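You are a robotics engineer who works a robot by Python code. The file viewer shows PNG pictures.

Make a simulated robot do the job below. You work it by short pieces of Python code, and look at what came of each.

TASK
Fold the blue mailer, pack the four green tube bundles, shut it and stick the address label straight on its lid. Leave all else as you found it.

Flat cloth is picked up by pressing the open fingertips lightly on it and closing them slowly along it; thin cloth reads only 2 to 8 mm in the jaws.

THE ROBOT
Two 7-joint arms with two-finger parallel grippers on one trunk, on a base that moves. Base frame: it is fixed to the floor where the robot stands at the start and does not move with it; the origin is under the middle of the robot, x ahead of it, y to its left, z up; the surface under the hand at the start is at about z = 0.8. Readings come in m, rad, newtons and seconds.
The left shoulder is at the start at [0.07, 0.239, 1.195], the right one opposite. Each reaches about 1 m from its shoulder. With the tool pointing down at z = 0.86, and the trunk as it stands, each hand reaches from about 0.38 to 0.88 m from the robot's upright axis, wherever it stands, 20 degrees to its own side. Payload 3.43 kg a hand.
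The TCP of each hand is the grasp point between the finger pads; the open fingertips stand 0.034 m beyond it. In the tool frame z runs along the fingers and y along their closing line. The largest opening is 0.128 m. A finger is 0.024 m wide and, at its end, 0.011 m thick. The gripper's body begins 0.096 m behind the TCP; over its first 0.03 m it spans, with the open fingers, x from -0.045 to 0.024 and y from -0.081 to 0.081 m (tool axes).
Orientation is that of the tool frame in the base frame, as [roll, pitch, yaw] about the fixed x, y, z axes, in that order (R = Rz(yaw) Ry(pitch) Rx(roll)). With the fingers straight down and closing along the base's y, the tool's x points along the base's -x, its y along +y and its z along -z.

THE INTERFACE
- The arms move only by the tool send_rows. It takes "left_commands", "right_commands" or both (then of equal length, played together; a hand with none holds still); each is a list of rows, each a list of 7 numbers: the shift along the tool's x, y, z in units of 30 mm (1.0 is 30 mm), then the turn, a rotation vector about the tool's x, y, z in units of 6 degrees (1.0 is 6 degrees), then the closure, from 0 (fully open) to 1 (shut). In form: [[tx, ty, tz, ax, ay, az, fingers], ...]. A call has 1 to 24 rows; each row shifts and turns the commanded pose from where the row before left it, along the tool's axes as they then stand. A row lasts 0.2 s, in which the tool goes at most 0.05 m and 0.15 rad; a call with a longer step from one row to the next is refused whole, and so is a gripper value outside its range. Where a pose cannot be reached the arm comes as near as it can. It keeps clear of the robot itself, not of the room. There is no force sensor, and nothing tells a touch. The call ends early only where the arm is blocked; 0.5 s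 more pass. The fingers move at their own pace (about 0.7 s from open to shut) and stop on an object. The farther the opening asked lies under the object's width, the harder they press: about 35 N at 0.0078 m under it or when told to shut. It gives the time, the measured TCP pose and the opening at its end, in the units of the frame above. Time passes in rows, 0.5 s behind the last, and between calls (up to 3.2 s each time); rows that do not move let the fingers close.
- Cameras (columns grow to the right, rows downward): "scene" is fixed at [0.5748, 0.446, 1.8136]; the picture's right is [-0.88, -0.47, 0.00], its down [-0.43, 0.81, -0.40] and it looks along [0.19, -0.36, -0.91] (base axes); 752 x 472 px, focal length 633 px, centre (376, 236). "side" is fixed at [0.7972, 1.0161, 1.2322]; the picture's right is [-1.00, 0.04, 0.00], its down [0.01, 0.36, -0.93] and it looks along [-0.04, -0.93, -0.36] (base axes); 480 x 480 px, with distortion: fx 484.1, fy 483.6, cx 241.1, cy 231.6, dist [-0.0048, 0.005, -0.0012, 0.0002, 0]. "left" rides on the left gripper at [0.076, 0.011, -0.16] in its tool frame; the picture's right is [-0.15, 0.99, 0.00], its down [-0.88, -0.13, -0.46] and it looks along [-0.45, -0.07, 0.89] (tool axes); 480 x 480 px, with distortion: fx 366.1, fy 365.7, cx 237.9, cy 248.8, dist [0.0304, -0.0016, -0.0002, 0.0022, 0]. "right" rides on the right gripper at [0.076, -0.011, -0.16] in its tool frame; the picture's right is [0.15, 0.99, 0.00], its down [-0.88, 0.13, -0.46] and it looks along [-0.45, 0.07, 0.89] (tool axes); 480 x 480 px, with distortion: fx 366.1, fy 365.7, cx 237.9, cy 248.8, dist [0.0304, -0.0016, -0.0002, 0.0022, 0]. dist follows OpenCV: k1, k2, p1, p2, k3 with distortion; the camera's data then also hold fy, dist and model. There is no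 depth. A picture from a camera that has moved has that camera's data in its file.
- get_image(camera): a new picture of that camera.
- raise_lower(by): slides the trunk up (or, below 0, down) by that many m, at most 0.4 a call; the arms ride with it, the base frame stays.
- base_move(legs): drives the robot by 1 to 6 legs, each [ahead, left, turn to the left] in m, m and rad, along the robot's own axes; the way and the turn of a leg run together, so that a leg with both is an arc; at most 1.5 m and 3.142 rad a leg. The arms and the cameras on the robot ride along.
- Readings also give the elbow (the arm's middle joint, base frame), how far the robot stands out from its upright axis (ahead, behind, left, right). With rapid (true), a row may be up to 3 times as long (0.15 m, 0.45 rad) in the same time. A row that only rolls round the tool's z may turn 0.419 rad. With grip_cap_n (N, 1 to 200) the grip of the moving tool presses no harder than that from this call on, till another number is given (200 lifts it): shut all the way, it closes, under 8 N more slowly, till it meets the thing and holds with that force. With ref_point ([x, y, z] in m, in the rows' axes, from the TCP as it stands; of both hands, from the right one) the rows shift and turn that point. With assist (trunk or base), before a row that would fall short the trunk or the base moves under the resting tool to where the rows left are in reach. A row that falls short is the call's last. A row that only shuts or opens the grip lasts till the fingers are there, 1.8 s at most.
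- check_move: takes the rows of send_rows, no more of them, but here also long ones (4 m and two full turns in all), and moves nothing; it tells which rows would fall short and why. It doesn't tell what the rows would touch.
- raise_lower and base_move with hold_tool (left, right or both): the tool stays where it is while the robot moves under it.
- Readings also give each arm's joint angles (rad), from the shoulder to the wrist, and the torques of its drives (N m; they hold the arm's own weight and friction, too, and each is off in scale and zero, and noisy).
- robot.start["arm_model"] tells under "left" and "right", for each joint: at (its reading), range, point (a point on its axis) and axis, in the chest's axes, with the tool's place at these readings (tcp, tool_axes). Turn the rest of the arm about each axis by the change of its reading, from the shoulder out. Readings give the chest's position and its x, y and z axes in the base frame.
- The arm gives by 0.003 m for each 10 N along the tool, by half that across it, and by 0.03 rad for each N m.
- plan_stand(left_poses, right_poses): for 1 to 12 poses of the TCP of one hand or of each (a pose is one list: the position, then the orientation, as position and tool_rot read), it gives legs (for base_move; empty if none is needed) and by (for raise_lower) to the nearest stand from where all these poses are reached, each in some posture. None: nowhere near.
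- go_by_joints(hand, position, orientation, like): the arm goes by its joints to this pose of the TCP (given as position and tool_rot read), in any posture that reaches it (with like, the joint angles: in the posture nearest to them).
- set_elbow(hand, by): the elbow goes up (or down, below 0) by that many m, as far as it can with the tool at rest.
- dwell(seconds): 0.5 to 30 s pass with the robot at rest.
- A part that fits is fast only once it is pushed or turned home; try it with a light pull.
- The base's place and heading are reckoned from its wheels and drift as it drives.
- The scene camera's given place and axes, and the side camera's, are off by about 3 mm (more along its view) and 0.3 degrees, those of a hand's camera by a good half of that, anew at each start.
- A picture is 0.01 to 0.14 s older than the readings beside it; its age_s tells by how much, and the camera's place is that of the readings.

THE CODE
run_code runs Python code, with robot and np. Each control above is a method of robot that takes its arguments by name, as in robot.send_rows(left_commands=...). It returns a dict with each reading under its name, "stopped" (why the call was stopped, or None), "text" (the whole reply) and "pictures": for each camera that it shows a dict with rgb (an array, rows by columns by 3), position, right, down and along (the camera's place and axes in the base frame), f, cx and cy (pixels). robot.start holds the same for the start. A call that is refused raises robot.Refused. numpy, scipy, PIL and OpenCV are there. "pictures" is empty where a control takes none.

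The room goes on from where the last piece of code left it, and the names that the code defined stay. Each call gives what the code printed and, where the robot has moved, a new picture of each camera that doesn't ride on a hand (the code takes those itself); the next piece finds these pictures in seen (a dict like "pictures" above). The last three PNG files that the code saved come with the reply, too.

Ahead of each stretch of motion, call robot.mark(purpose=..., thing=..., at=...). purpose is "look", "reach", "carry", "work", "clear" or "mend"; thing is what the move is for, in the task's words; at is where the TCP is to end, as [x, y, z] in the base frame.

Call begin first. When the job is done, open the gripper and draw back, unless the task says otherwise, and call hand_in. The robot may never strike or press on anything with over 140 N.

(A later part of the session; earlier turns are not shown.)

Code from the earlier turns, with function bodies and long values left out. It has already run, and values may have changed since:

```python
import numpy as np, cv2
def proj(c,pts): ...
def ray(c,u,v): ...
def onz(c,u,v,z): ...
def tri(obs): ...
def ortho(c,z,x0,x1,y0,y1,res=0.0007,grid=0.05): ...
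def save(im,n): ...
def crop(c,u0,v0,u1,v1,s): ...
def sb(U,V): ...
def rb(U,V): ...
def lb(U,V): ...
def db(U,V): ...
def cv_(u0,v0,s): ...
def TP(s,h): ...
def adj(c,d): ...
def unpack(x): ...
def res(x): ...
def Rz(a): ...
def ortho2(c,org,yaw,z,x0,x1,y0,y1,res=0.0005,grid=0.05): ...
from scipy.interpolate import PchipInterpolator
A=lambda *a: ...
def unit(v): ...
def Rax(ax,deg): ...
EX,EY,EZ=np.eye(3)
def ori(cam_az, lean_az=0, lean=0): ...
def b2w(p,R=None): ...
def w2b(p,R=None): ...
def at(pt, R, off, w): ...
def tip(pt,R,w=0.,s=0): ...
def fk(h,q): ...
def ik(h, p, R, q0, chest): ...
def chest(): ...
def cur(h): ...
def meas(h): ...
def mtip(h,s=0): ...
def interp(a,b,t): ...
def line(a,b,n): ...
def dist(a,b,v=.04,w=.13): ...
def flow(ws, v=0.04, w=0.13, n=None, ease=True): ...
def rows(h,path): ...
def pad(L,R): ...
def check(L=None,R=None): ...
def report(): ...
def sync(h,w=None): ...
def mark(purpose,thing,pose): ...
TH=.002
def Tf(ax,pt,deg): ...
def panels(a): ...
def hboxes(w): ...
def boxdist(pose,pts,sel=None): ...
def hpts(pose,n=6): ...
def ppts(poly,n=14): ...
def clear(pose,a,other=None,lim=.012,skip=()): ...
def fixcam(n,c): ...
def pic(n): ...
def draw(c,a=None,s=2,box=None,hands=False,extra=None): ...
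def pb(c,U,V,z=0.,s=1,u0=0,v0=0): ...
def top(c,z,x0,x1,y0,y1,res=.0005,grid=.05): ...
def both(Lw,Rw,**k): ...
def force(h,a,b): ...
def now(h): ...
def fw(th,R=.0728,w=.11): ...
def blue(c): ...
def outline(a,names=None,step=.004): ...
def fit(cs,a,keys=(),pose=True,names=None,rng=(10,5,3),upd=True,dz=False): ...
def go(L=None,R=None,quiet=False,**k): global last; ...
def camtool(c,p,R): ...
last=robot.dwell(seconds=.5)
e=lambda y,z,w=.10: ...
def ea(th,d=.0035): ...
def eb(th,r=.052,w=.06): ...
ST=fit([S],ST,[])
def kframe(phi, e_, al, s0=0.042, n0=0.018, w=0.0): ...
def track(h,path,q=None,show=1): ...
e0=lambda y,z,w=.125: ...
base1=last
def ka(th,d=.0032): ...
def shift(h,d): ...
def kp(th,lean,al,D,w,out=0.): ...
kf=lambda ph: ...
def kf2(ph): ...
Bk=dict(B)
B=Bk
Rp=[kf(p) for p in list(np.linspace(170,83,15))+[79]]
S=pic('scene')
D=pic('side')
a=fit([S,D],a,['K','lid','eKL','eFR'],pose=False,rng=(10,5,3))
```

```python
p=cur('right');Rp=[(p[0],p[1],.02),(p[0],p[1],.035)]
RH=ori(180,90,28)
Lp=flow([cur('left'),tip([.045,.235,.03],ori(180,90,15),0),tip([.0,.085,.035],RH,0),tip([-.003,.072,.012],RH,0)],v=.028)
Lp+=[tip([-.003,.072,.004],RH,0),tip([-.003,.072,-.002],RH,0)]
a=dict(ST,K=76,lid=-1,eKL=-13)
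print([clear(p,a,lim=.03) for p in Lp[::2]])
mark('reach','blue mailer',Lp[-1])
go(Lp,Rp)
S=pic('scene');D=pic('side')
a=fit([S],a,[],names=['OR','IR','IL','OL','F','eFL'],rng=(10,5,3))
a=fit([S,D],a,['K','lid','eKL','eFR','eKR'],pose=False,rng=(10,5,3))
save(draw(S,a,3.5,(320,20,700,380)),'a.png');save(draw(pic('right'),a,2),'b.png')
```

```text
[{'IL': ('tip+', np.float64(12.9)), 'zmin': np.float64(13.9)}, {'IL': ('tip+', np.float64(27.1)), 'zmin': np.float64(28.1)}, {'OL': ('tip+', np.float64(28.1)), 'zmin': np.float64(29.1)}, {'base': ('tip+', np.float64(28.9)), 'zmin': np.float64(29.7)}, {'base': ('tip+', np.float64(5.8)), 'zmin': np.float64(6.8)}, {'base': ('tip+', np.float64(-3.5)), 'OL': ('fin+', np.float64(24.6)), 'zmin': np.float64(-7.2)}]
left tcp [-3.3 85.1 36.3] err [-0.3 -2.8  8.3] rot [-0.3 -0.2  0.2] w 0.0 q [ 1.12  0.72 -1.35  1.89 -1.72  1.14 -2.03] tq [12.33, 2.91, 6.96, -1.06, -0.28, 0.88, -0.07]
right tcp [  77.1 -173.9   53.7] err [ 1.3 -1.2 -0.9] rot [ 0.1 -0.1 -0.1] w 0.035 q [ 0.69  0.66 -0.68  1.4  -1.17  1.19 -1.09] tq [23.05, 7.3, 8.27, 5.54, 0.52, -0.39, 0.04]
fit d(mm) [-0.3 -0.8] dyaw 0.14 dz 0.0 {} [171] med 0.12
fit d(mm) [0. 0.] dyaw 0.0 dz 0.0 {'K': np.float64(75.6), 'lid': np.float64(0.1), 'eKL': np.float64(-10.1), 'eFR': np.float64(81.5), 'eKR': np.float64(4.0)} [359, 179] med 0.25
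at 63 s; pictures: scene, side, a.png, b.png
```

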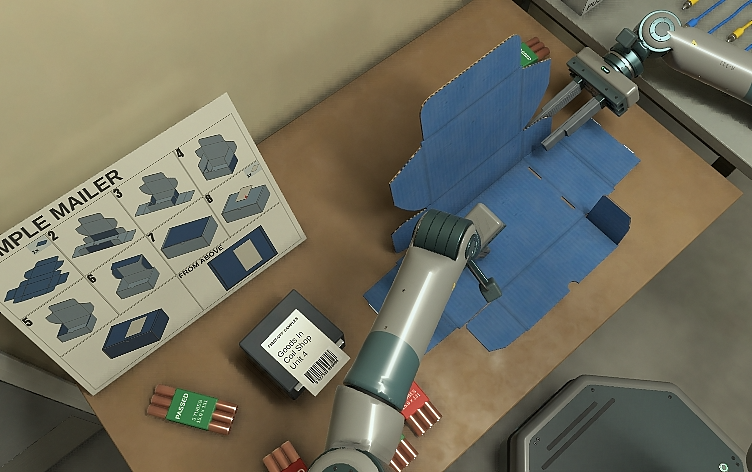

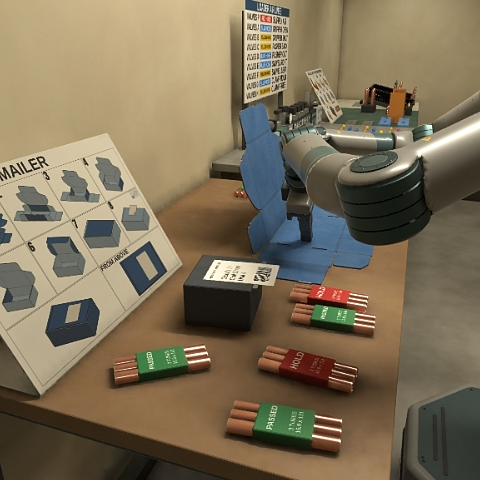

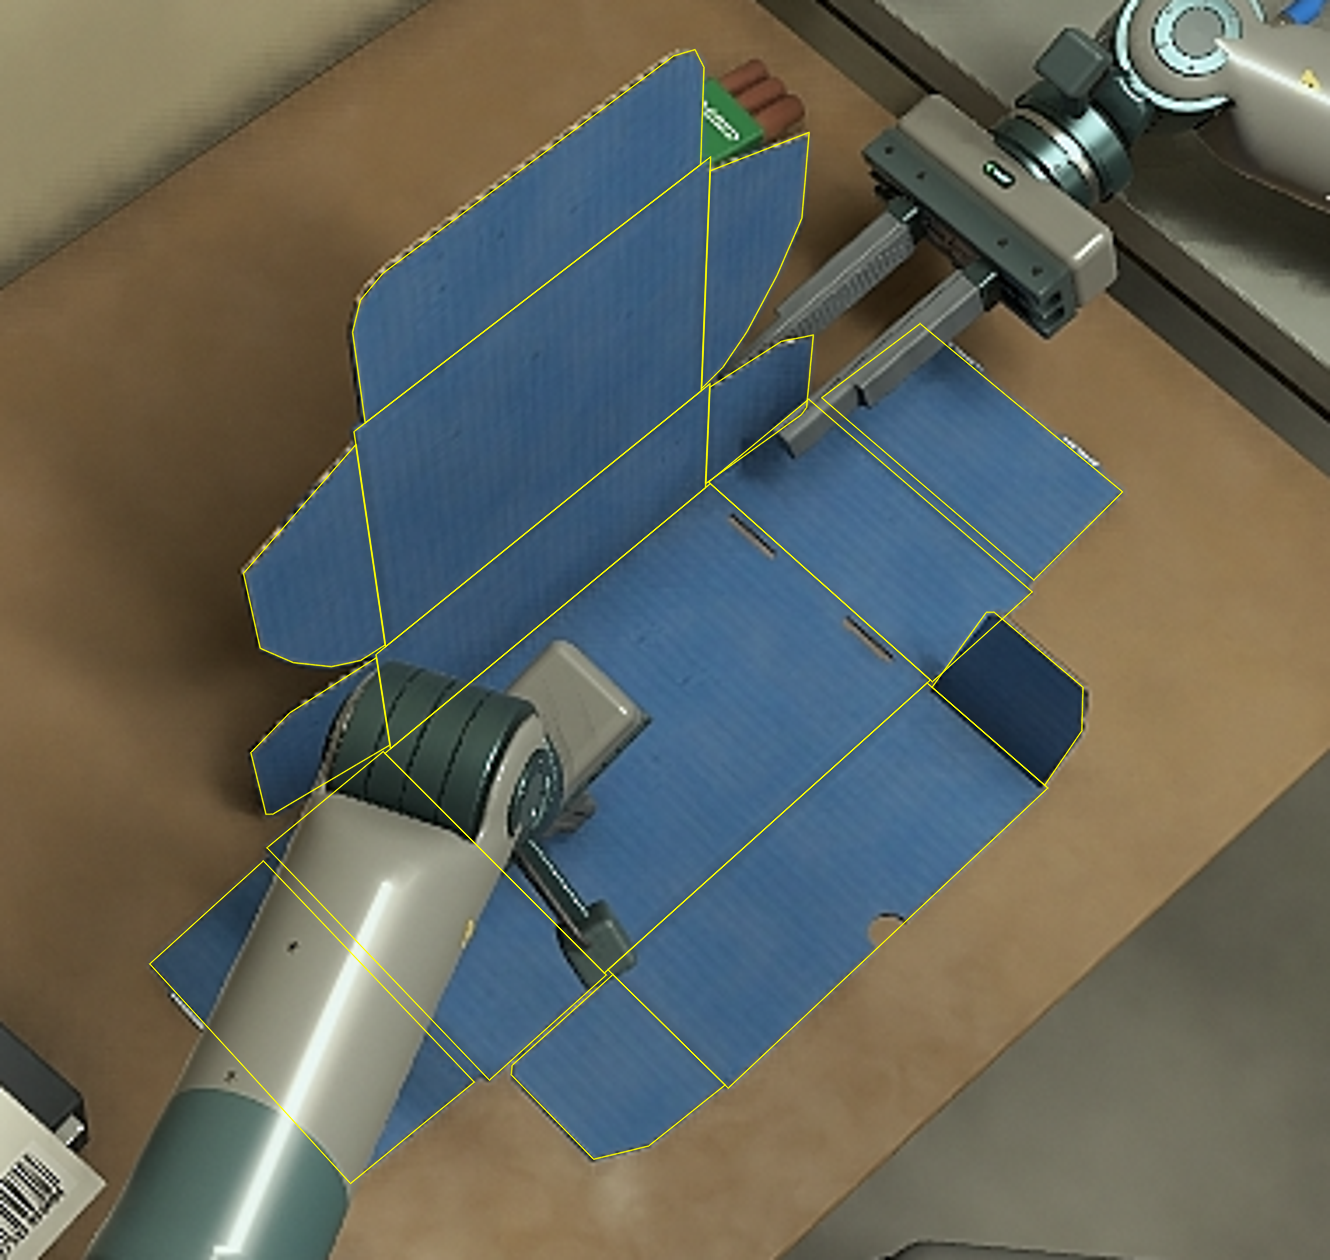

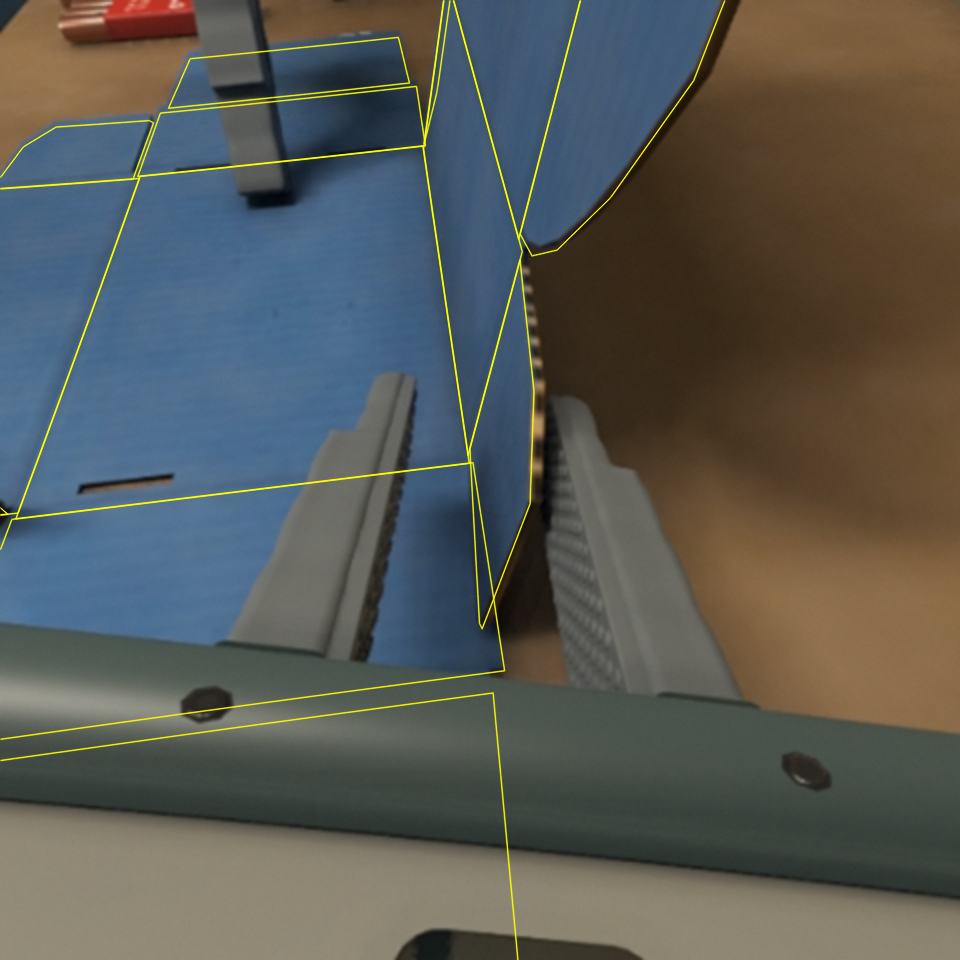

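```python
ST=dict(a);ST.update(eFR=80,lid=0)
def earpush(sg,wall,phi,e_,eh,al,s0,r,w):
    # outer pad's tip on the ear's outer face; sg=-1 right, +1 left; wall 'K' (back) or 'F' (front)
    f=1 if wall=='K' else -1;y0=.1147 if f>0 else .116
    K=Tf(-f*EY,(f*.0767,0),phi);E=K@Tf(sg*EX,(0,sg*y0),e_);H=(K@Tf(sg*EX,(0,sg*y0),eh))[:3,:3];a_=np.radians(al)
    d=A(f*np.sin(a_),sg*np.cos(a_),0);x=A(f*np.cos(a_),-sg*np.sin(a_),0);z=-d;M=H@np.stack([x,np.cross(z,x),z],1)
    s=1 if (M[:,1]@H[:,2])<0 else -1
    pt=(E@A(f*(.0767+s0),sg*(y0+r),-.0002,1))[:3]
    k=np.clip((e_-eh)/12,0,1)*.011
    return at(pt+M[:,0]*k*0,M,[0,s*w/2,.034],w) if k==0 else at((E@A(f*(.0767+s0+k*np.cos(a_)),sg*(y0+r-k*np.sin(a_)),-.0002,1))[:3],M,[k,s*w/2,.034],w)
eb_=lambda e_,eh,al,s0,r:earpush(-1,'K',77,e_,eh,al,s0,r,.035)
ws=[cur('right'),eb_(12,14,24,.032,.040),eb_(25,25,27,.026,.050)]+[eb_(e_,e_,32,.021,.057) for e_ in(40,55,70,85)]+[eb_(100,92,33,.021,.058),eb_(115,95,33,.021,.058),eb_(130,96,33,.021,.058),eb_(145,96,33,.021,.058)]
Rp=flow(ws,v=.02,w=.125)
for p,e_ in zip(ws,(4,12,25,40,55,70,85,100,115,130,145)):print(e_,clear(p,dict(ST,K=77,eKR=e_),now('left'),lim=.015))
print(len(Rp));t=check(None,Rp);track('right',Rp,show=5);
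```

```text
4 {'eKR': ('fin+', np.float64(6.9)), 'hand': ('tip-', 202), 'zmin': np.float64(24.9)}
12 {'eKR': ('fin+', np.float64(0.1)), 'hand': ('tip-', 205), 'zmin': np.float64(21.0)}
25 {'eKR': ('tip+', np.float64(1.2)), 'hand': ('tip-', 201), 'zmin': np.float64(18.7)}
40 {'eKR': ('tip+', np.float64(1.2)), 'hand': ('tip-', 188), 'zmin': np.float64(18.6)}
55 {'eKR': ('tip+', np.float64(1.2)), 'hand': ('tip-', 171), 'zmin': np.float64(21.6)}
70 {'eKR': ('tip+', np.float64(1.2)), 'hand': ('body', 144), 'zmin': np.float64(24.0)}
85 {'eKR': ('tip+', np.float64(1.2)), 'hand': ('body', 97), 'zmin': np.float64(25.5)}
100 {'eKR': ('tip+', np.float64(1.0)), 'hand': ('body', 69), 'zmin': np.float64(25.7)}
115 {'eKR': ('tip+', np.float64(1.3)), 'hand': ('body', 50), 'zmin': np.float64(24.3)}
130 {'eKR': ('tip+', np.float64(1.3)), 'hand': ('body', 35), 'zmin': np.float64(22.5)}
145 {'eKR': ('tip+', np.float64(1.3)), 'hand': ('body', 24), 'zmin': np.float64(20.3)}
16
every row is in reach
0 [ 0.67  0.7  -0.69  1.47 -1.2   1.15 -1.01] 0.0 elbow [-0.28 -0.5   0.14]
5 [ 0.54  0.82 -0.72  2.04 -2.04  0.96  0.08] 0.0 elbow [-0.33 -0.54  0.14]
10 [ 0.64  0.6  -0.98  2.28 -2.84  1.51  0.97] 0.0 elbow [-0.27 -0.46  0.11]
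15 [ 1.03  0.37 -1.45  2.08 -2.84  1.81  1.54] 0.0 elbow [-0.15 -0.37  0.18]
at 63 s; pictures: scene, side
```

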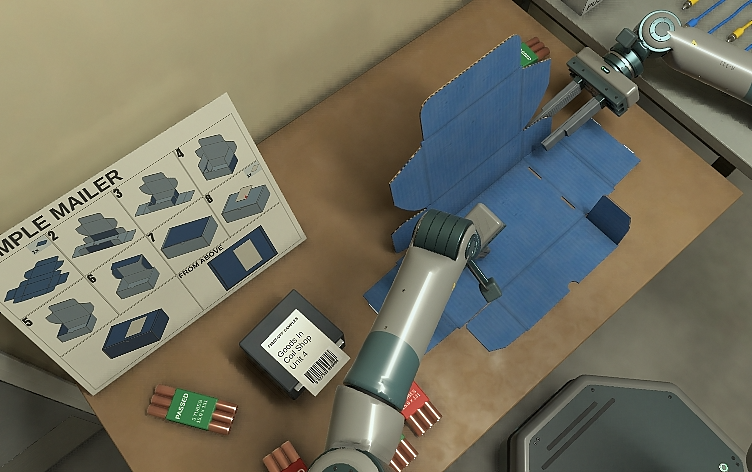

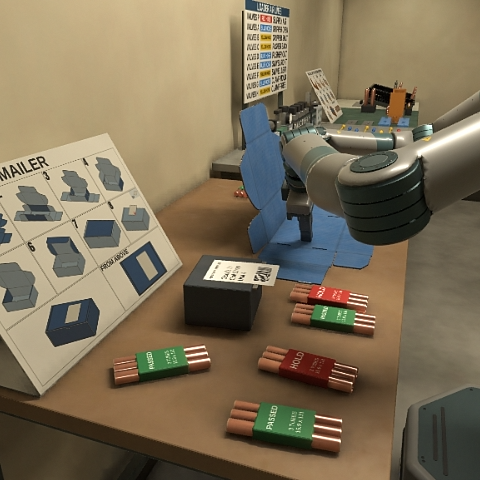

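```python
ws=[cur('right'),eb_(12,14,24,.032,.040),eb_(25,25,27,.026,.050)]+[eb_(e_,e_,33,.021,.057) for e_ in(40,55,70)]+[eb_(85,78,34,.021,.058),eb_(100,82,34,.021,.058),eb_(115,84,34,.021,.058),eb_(130,85,34,.021,.058),eb_(146,85,34,.021,.058)]
mark('work','blue mailer back ear',ws[-1])
last=robot.set_elbow(hand='right',by=.12);print(last['stopped'],w2b(last['right_elbow']));report()
Rp=flow(ws,v=.018,w=.125)
t=check(None,Rp)
assert 'every row' in t
Lp=line(cur('left'),tip([-.003,.072,-.006],RH,0),2)
go(Lp,Rp);print(w2b(last['right_elbow']))
S=pic('scene');a=dict(ST,eKR=145)
save(draw(S,a,3.5,(320,20,700,380)),'a.png');save(draw(pic('right'),a,2),'b.png')
```

```text
None [-0.23185732 -0.53360815  0.2616    ]
left tcp [-2.8 85.9 36.3] err [-0.3 -2.8  8.3] rot [-0.3 -0.2  0.2] w 0.0 q [ 1.11  0.72 -1.35  1.89 -1.72  1.14 -2.03] tq [12.22, 2.64, 6.79, -1.03, -0.35, 0.76, -0.07]
right tcp [  76.9 -173.2   53.3] err [ 1.2 -1.1 -1.3] rot [ 0.1 -0.1 -0.2] w 0.035 q [ 1.12  0.83 -1.5   1.4  -0.53  0.85 -1.44] tq [25.57, 5.38, 9.01, 1.47, 0.48, -0.07, -0.03]
every row is in reach
left tcp [-3.9 85.7 35.1] err [-0.9 -2.2 11.1] rot [-0.3 -0.3 -0. ] w 0.0 q [ 1.11  0.71 -1.35  1.88 -1.72  1.14 -2.03] tq [10.05, 2.32, 3.79, -2.43, -0.82, 0.9, -0.11]
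right tcp [ 21.6 -60.3  54.9] err [-0.  -2.4  0.1] rot [ 0.  -0.2  0.1] w 0.0354 q [ 1.62  0.35 -2.16  2.15  0.5  -1.31 -1.08] tq [24.69, 0.08, 7.24, 1.07, -1.16, -0.41, 0.08]
[-0.09487721 -0.36762005  0.3994    ]
at 69 s; pictures: scene, side, a.png, b.png
```

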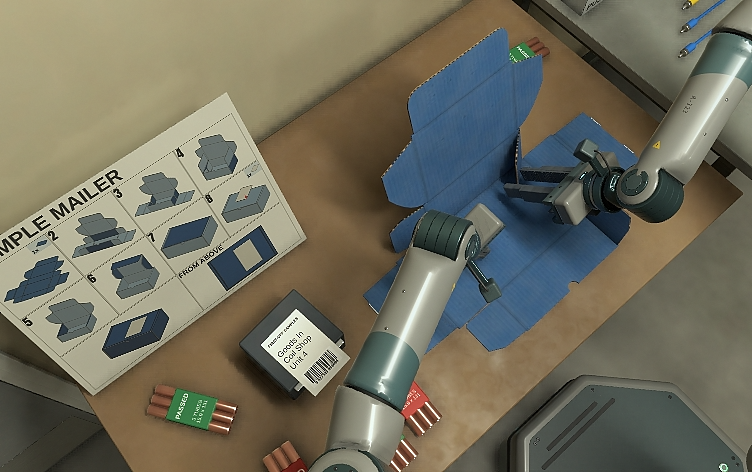

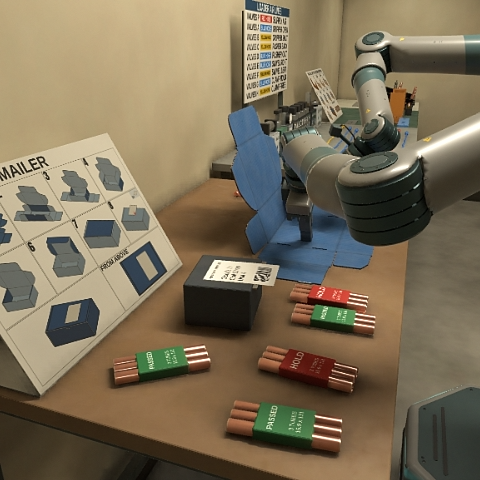

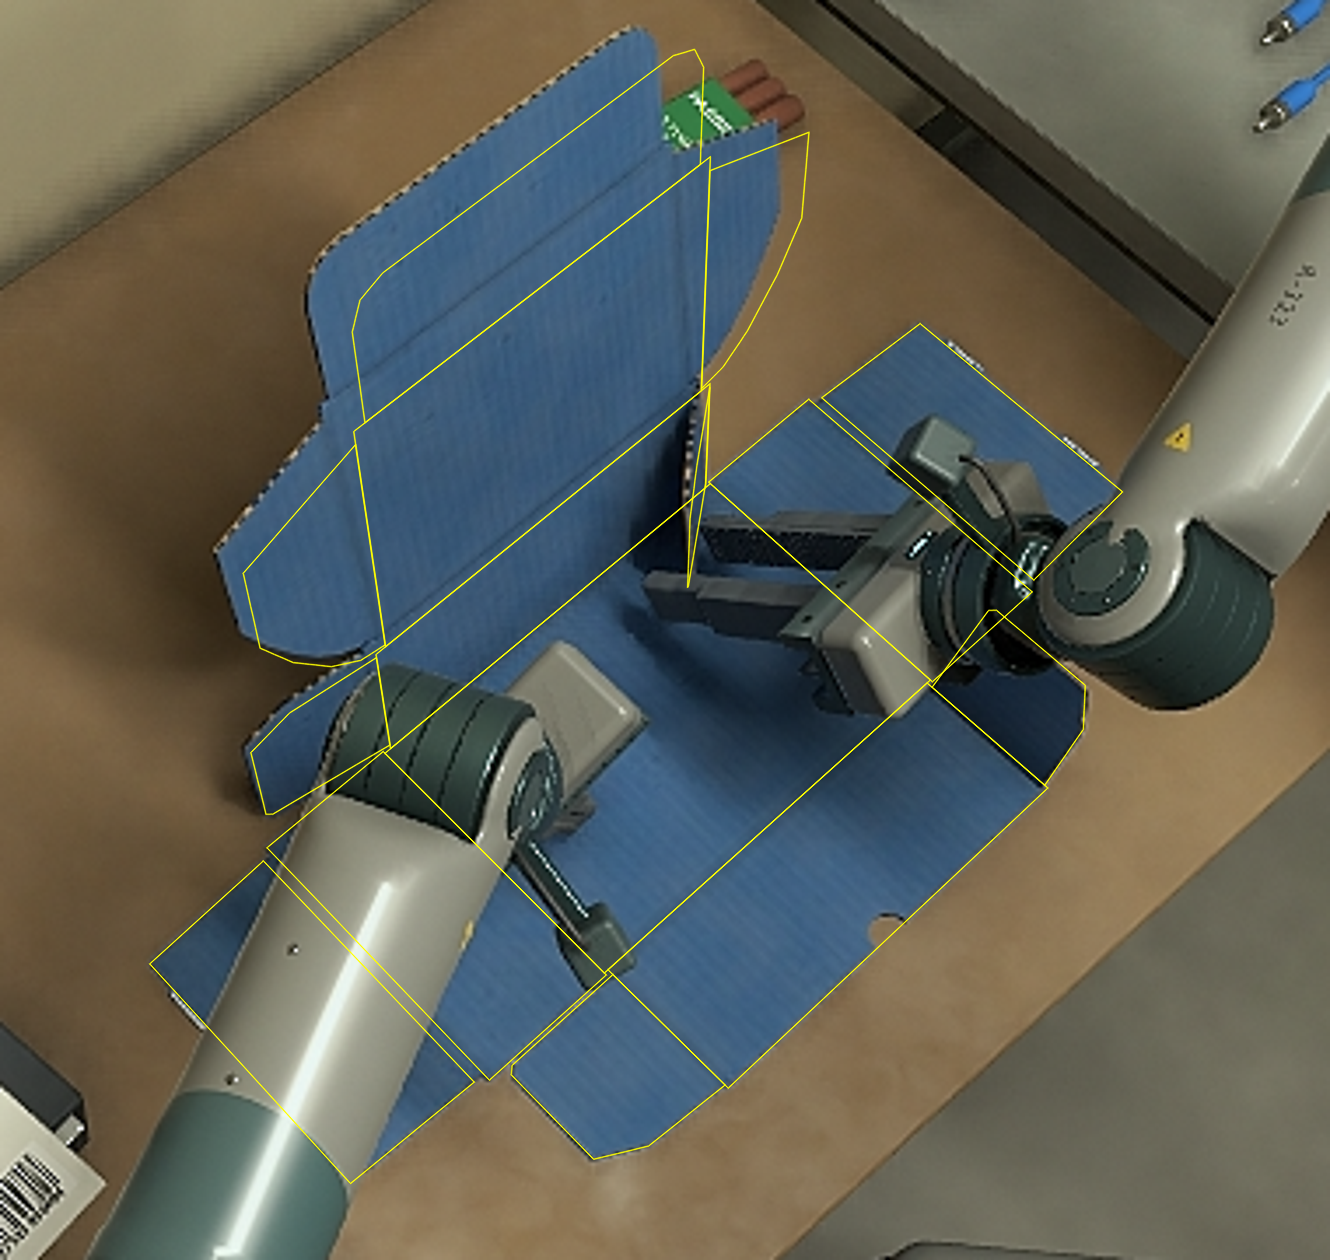

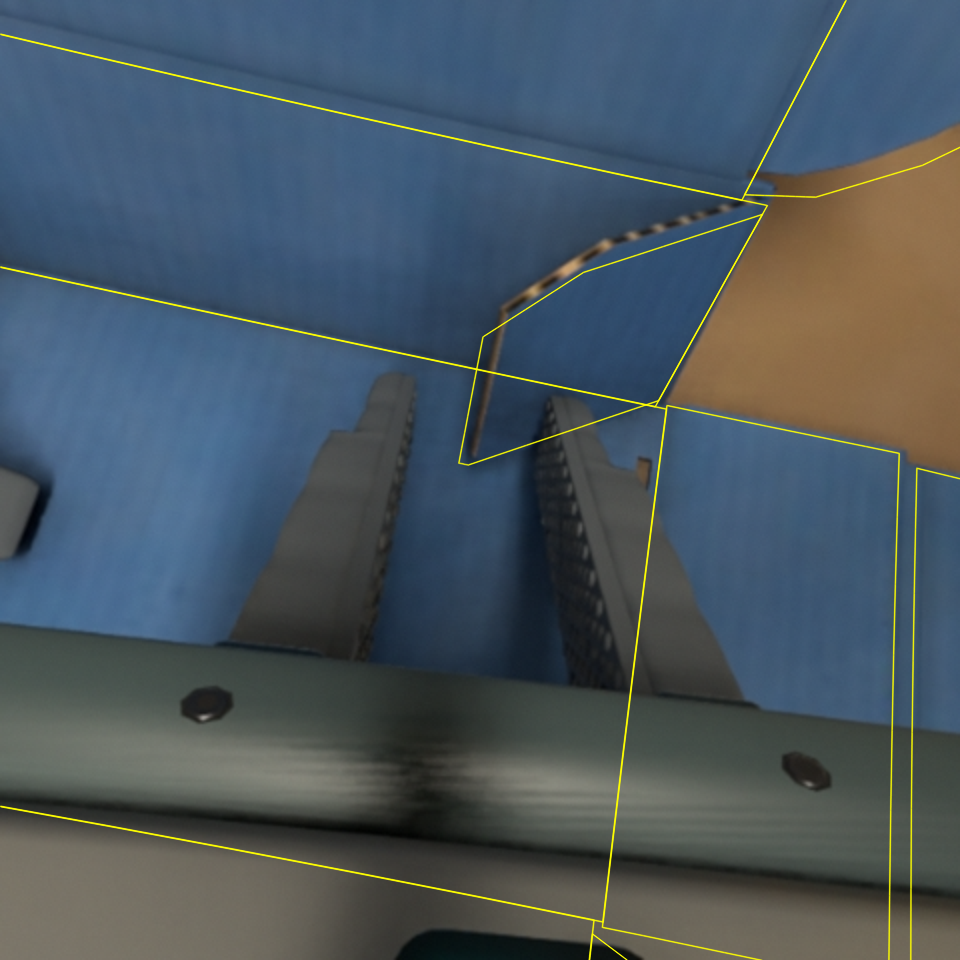

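```python
eb2=lambda e_,eh,ph=80:earpush(-1,'K',ph,e_,eh,34,.021,.058,.035)
RL=ori(-90)
def lev(ph,w=.09,s=.0725,n=.0295):
    t=np.radians(ph);return tip([-.0767-s*np.cos(t)+n*np.sin(t),-.121,.001+s*np.sin(t)+n*np.cos(t)],RL,w,1)
p=eb2(70,76,77);pull=(p[0]-p[1][:,2]*.035+A(0,0,.012),p[1],.04)
Rp=[eb2(153,85),eb2(158,85),eb2(158,85),eb2(135,85,78),eb2(110,83,77),eb2(88,80,77),p]
L0_=tip([-.158,-.121,.0305],RL,.09,1)
Rp+=flow([p,pull,tip([-.07,-.13,.115],ori(-45,200,15),.07),tip([-.158,-.122,.088],RL,.09,1),L0_],v=.035,w=.14)
for q in Rp[1::2]:print(clear(q,dict(ST,eKR=74),now('left'),lim=.012))
t=check(None,Rp);assert 'every row' in t
```

```text
{'hand': ('body', 43), 'zmin': np.float64(17.5)}
{'hand': ('body', 54), 'zmin': np.float64(22.1)}
{'eKR': ('tip+', np.float64(1.0)), 'hand': ('body', 104), 'zmin': np.float64(25.8)}
{'eKR': ('tip+', np.float64(5.7)), 'hand': ('body', 136), 'zmin': np.float64(45.1)}
{'hand': ('body', 148), 'zmin': np.float64(73.5)}
{'hand': ('fin-', 153), 'zmin': np.float64(87.2)}
{'hand': ('fin-', 148), 'zmin': np.float64(96.5)}
{'hand': ('fin-', 147), 'zmin': np.float64(101.9)}
{'hand': ('fin-', 150), 'zmin': np.float64(103.3)}
{'hand': ('body', 148), 'zmin': np.float64(100.4)}
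{'hand': ('body', 148), 'zmin': np.float64(92.6)}
{'eFR': ('tip+', np.float64(9.7)), 'hand': ('body', 138), 'zmin': np.float64(49.8)}
every row is in reach
at 69 s; pictures: scene, side
```

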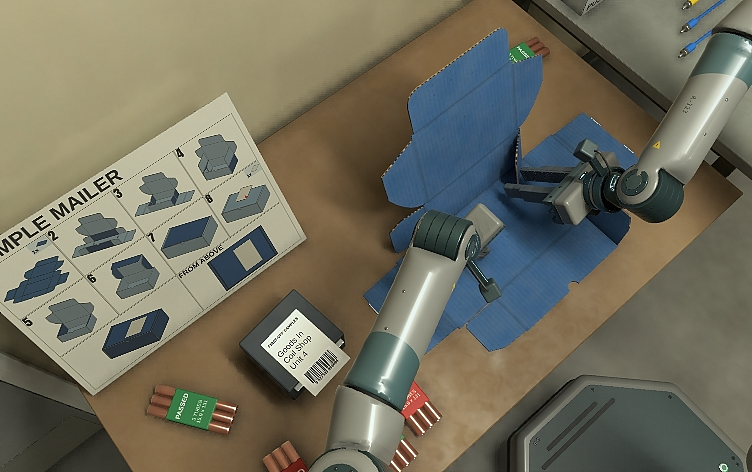

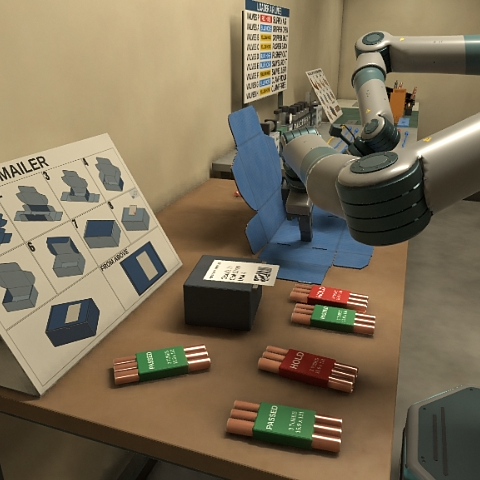

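```python
mark('work','blue mailer back ear',Rp[1]);go(None,Rp[:7],quiet=True)
mark('reach','blue mailer front wall',Rp[-1]);go(None,Rp[7:]);base1=last;print(mtip('right',1),w2b(last['right_elbow']))
S=pic('scene');D=pic('side');c=pic('right')
a=fit([S],dict(ST,eKR=74),[],names=['OR','IR','IL','OL','F','eFL'],rng=(5,3))
a=fit([S,D],a,['K','lid','eKL'],pose=False,rng=(10,5,3))
save(draw(S,a,3.5,(320,20,700,380)),'a.png');save(draw(c,a,2,hands=True),'b.png')
```

```text
left tcp [-3.8 85.6 35.1] err [-0.8 -2.3 11.1] rot [-0.3 -0.3 -0. ] w 0.0 q [ 1.11  0.71 -1.35  1.88 -1.72  1.14 -2.03] tq [10.51, 2.0, 4.04, -2.28, -0.84, 0.79, -0.1]
right tcp [-111.8 -124.1   64.2] err [ 1.2 -3.1 -0.3] rot [-0.1 -0.1 -0.1] w 0.0898 q [ 1.62  0.56 -1.93  2.2   1.4  -1.28  0.06] tq [22.87, -1.22, 8.08, 1.86, -0.35, -0.1, -0.06]
[-0.15668581 -0.12415606  0.0301286 ] [-0.13048062 -0.4458888   0.4033    ]
fit d(mm) [0.1 0.4] dyaw 0.0 dz 0.0 {} [163] med 0.1
fit d(mm) [0. 0.] dyaw 0.0 dz 0.0 {'K': np.float64(70.3), 'lid': np.float64(-0.4), 'eKL': np.float64(-10.2)} [366, 205] med 0.27
at 75 s; pictures: scene, side, a.png, b.png
```

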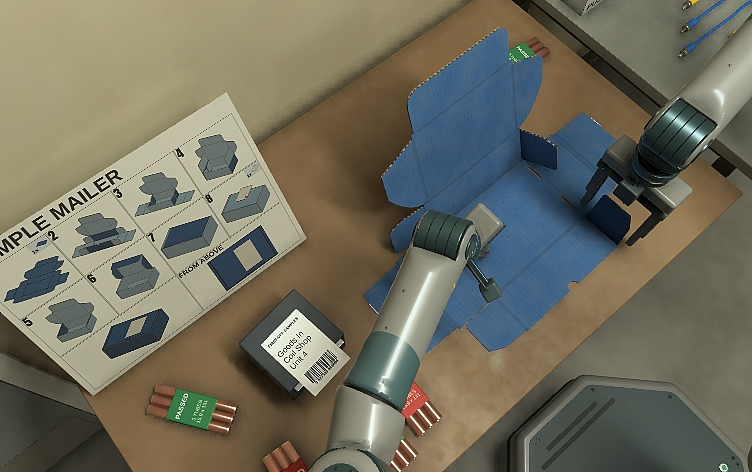

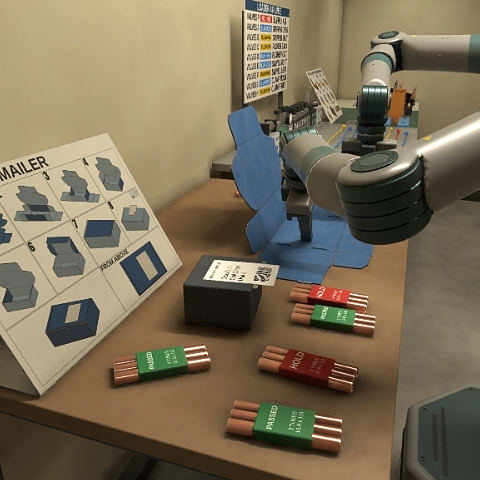

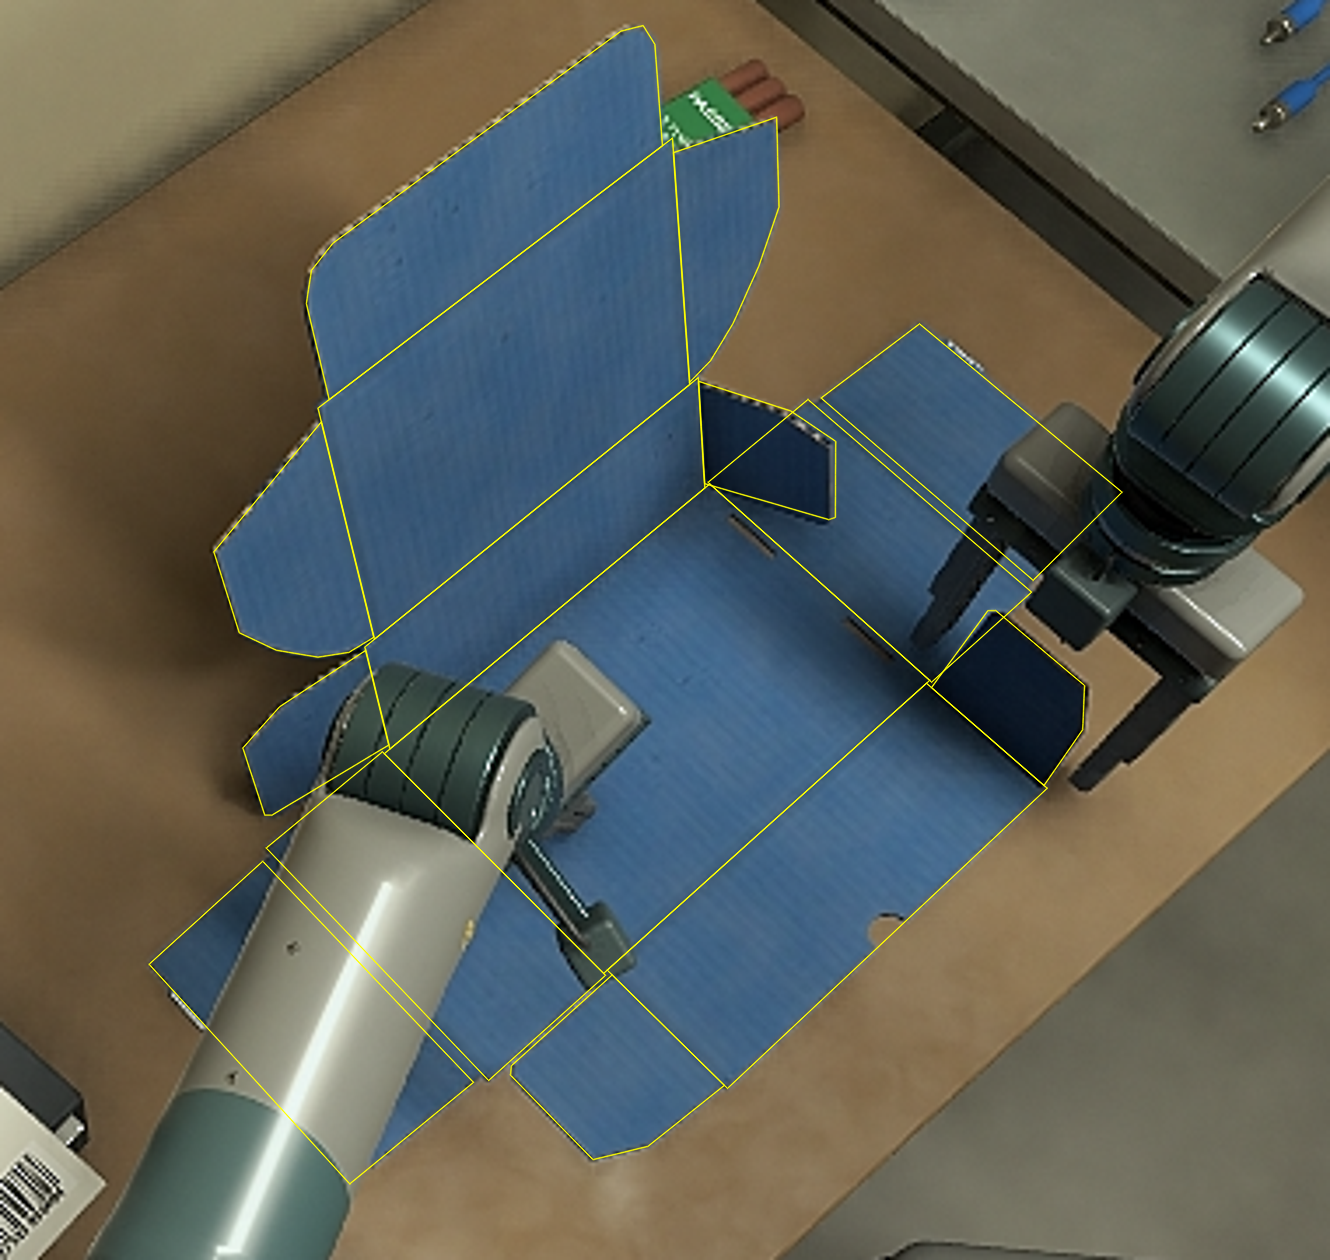

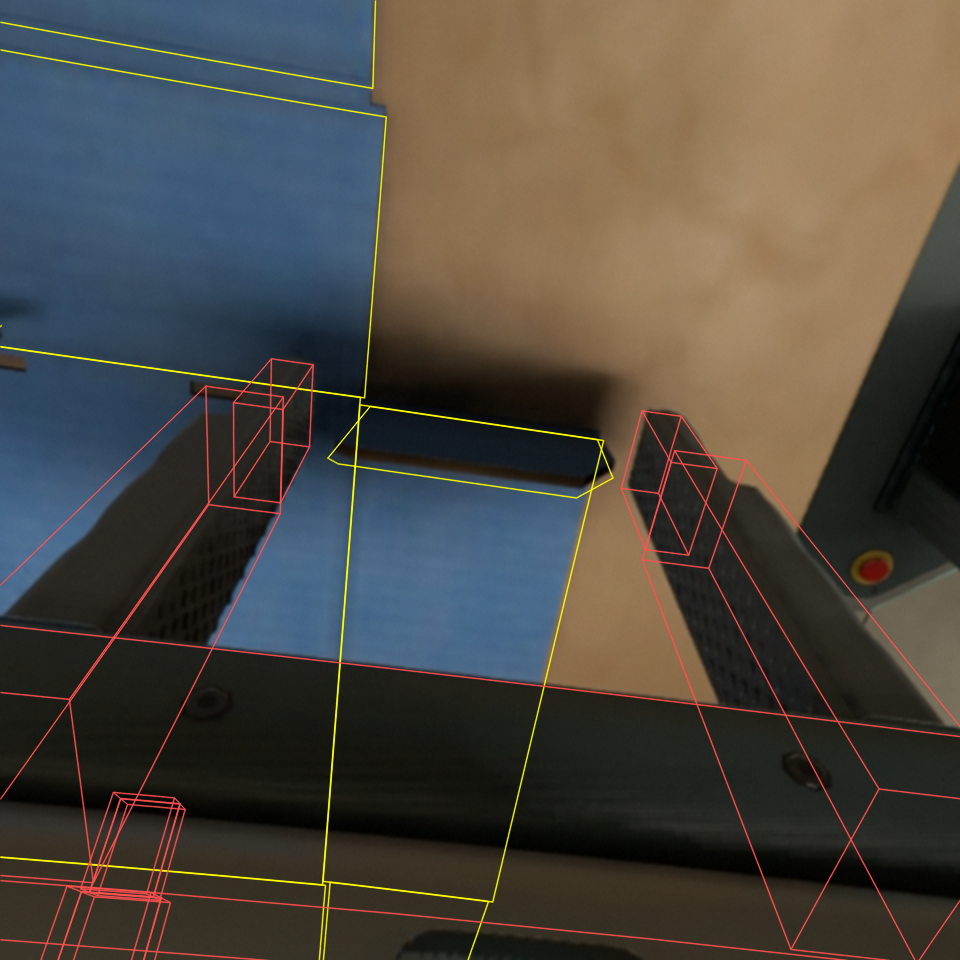

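```python
ST=dict(a)
phs=[0,3,8,14,21,28,35,42,49,56,62,68,74,79,83,86]
Rp=[tip([-.153,-.121,.0305],RL,.09,1)]+[lev(p,float(np.interp(p,[0,40,82],[.09,.09,.06]))) for p in phs]
for q,p in list(zip(Rp[1:],phs))[::3]:print(p,clear(q,dict(ST,F=p),now('left'),lim=.008))
mark('work','blue mailer front wall',Rp[-1]);go(None,Rp);print(mtip('right',1),force('right',base1,last))
S=pic('scene');D=pic('side');c=pic('right')
a=fit([S],dict(ST,F=84),[],names=['OR','IR','IL','OL'],rng=(5,3))
a=fit([S,D],a,['F','K'],pose=False,rng=(10,5,3))
save(draw(S,a,3.5,(320,20,700,380)),'a.png');save(draw(c,a,2),'b.png')
```

```text
0 {'eFR': ('tip+', np.float64(-1.5)), 'hand': ('body', 135), 'zmin': np.float64(30.5)}
14 {'eFR': ('tip+', np.float64(-0.9)), 'hand': ('body', 137), 'zmin': np.float64(47.2)}
35 {'eFR': ('tip+', np.float64(-1.1)), 'hand': ('body', 141), 'zmin': np.float64(66.7)}
56 {'eFR': ('tip+', np.float64(-0.7)), 'hand': ('body', 144), 'zmin': np.float64(77.6)}
74 {'eFR': ('tip+', np.float64(-1.2)), 'hand': ('body', 145), 'zmin': np.float64(78.8)}
86 {'eFR': ('tip+', np.float64(-1.6)), 'hand': ('body', 143), 'zmin': np.float64(75.4)}
left tcp [-2.1 84.6 35. ] err [ 1. -3. 11.] rot [-0.6 -0.9  0.1] w 0.0 q [ 1.11  0.71 -1.35  1.88 -1.73  1.13 -2.03] tq [9.42, 2.43, 2.71, -0.67, 0.13, 1.44, -0.08]
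right tcp [ -21.5 -122.1  108.9] err [ 0.9 -1.1 -0.5] rot [-0.5 -0.2 -0. ] w 0.0601 q [ 1.69  0.53 -1.87  1.94  1.57 -1.32 -0.2 ] tq [26.52, -1.02, 8.81, 0.27, -0.34, -0.06, 0.04]
[-0.05137791 -0.12234503  0.07479335] [-0.8  0.3 -5.4]
fit d(mm) [4.5 0.4] dyaw 2.04 dz 0.0 {} [69] med 0.1
fit d(mm) [0. 0.] dyaw 0.0 dz 0.0 {'F': np.float64(84.0), 'K': np.float64(69.9)} [250, 197] med 0.26
at 79 s; pictures: scene, side, a.png, b.png
```

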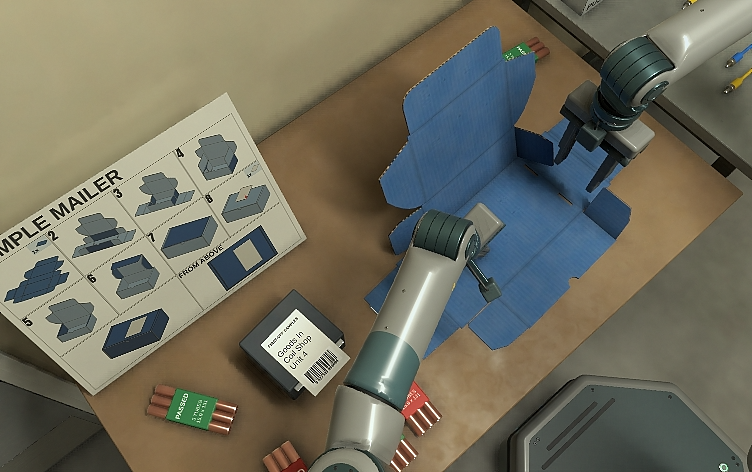

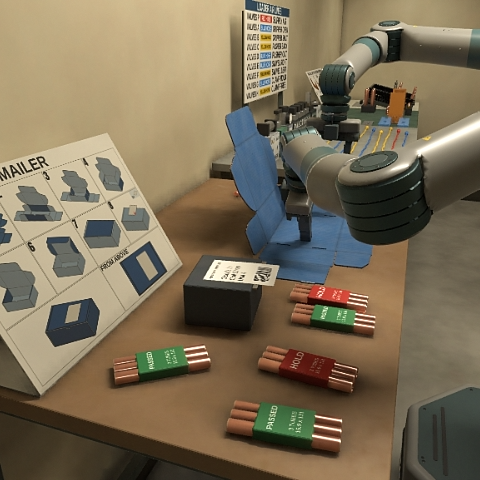

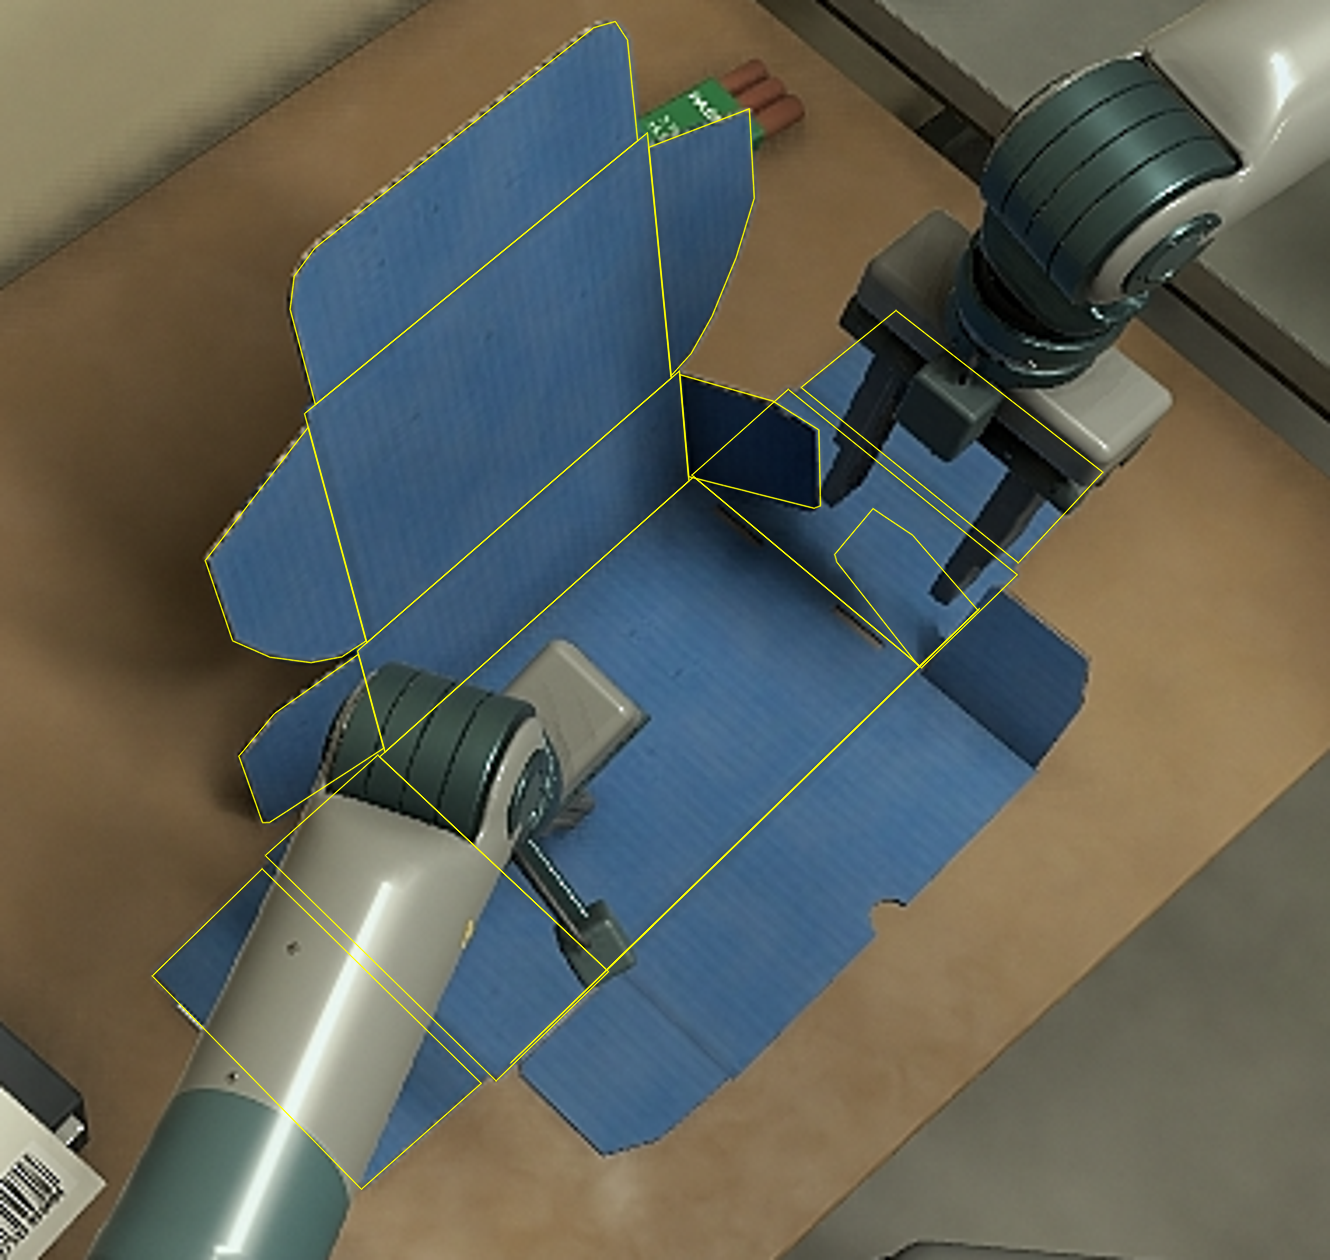

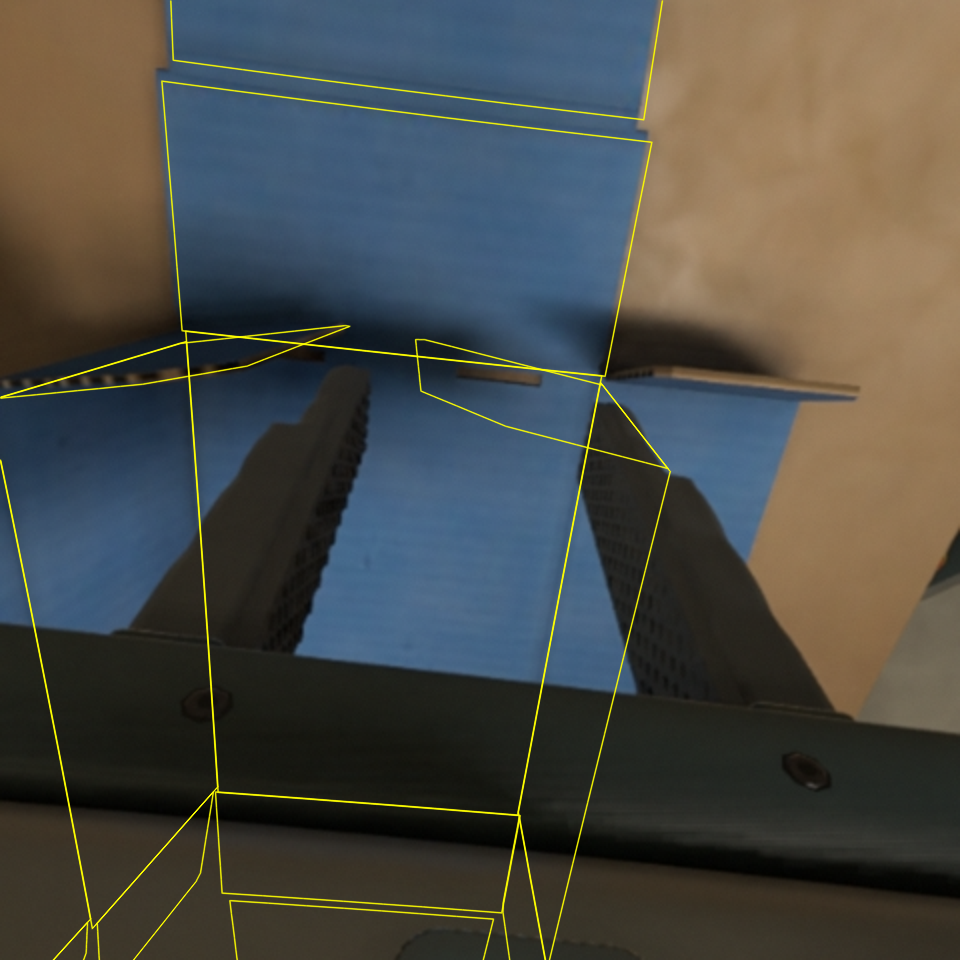

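```python
a=fit([S,D,c],dict(ST,F=5,eFR=58),['F','eFR','eFL'],pose=False,rng=(12,8,5,3));ST=dict(a)
save(draw(S,a,5,(440,160,680,380)),'a.png');save(draw(c,a,2),'b.png')
def fframe(phi,e_,al=22,s0=.040,n0=.027,w=0.):
    K=Tf(EY,(-.0767,0),phi)@Tf(-EX,(0,-.116),e_);Q=K[:3,:3];a=np.radians(al)
    d=A(-np.sin(a),-np.cos(a),0);x=A(-np.cos(a),np.sin(a),0);z=-d;M=Q@np.stack([x,np.cross(z,x),z],1)
    return tip((K@A(-.0767-s0,-.116-n0,TH/2,1))[:3],M,w)
F0,E0_=ST['F'],ST['eFR']
ef=PchipInterpolator([F0,22,50,90,125,152],[E0_,E0_-6,32,3,-16,-24])
ff_=lambda ph:fframe(ph,float(ef(ph)))
pre=fframe(F0,E0_,22,.040+.055*np.sin(.384),.027+.055*np.cos(.384),.04)
Ra=flow([cur('right'),tip([-.075,-.14,.105],ori(-105,-120,6),.05),tip([-.135,-.175,.095],fframe(F0,E0_+8,17)[1],.04),pre,fframe(F0,E0_,w=.02)],v=.03,w=.14)
print(len(Ra),[clear(q,ST,lim=.01) for q in Ra[::2]])
for ph in(30,60,90,120,140,150):print(ph,clear(ff_(ph),dict(ST,F=ph,eFR=float(ef(ph))),lim=.02,skip=('eFR',)))
t=check(None,Ra[1::2]+[ff_(p) for p in range(15,156,12)])
```

```text
fit d(mm) [0. 0.] dyaw 0.0 dz 0.0 {'F': np.float64(-2.8), 'eFR': np.float64(70.9), 'eFL': np.float64(0.9)} [354, 232, 61] med 0.31
16 [{'zmin': np.float64(86.1)}, {'zmin': np.float64(102.7)}, {'zmin': np.float64(102.4)}, {'zmin': np.float64(99.6)}, {'zmin': np.float64(95.2)}, {'zmin': np.float64(89.4)}, {'zmin': np.float64(71.6)}, {'eFR': ('tip-', np.float64(9.8)), 'zmin': np.float64(24.7)}]
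30 {'zmin': np.float64(33.6)}
60 {'zmin': np.float64(27.2)}
90 {'zmin': np.float64(29.9)}
120 {'zmin': np.float64(22.2)}
140 {'OR': ('tip+', np.float64(19.4)), 'zmin': np.float64(18.6)}
150 {'OR': ('tip+', np.float64(16.7)), 'zmin': np.float64(17.2)}
right hand would fall short: row 6, 7 (row 6: joint 4 at its end (1 is at the shoulder); short by 0.008 m and 0.14 rad; another posture of the arm reaches the last pose; with assist the robot looks for a place from which the rows are in reach)
at 79 s; pictures: scene, side, a.png, b.png
```

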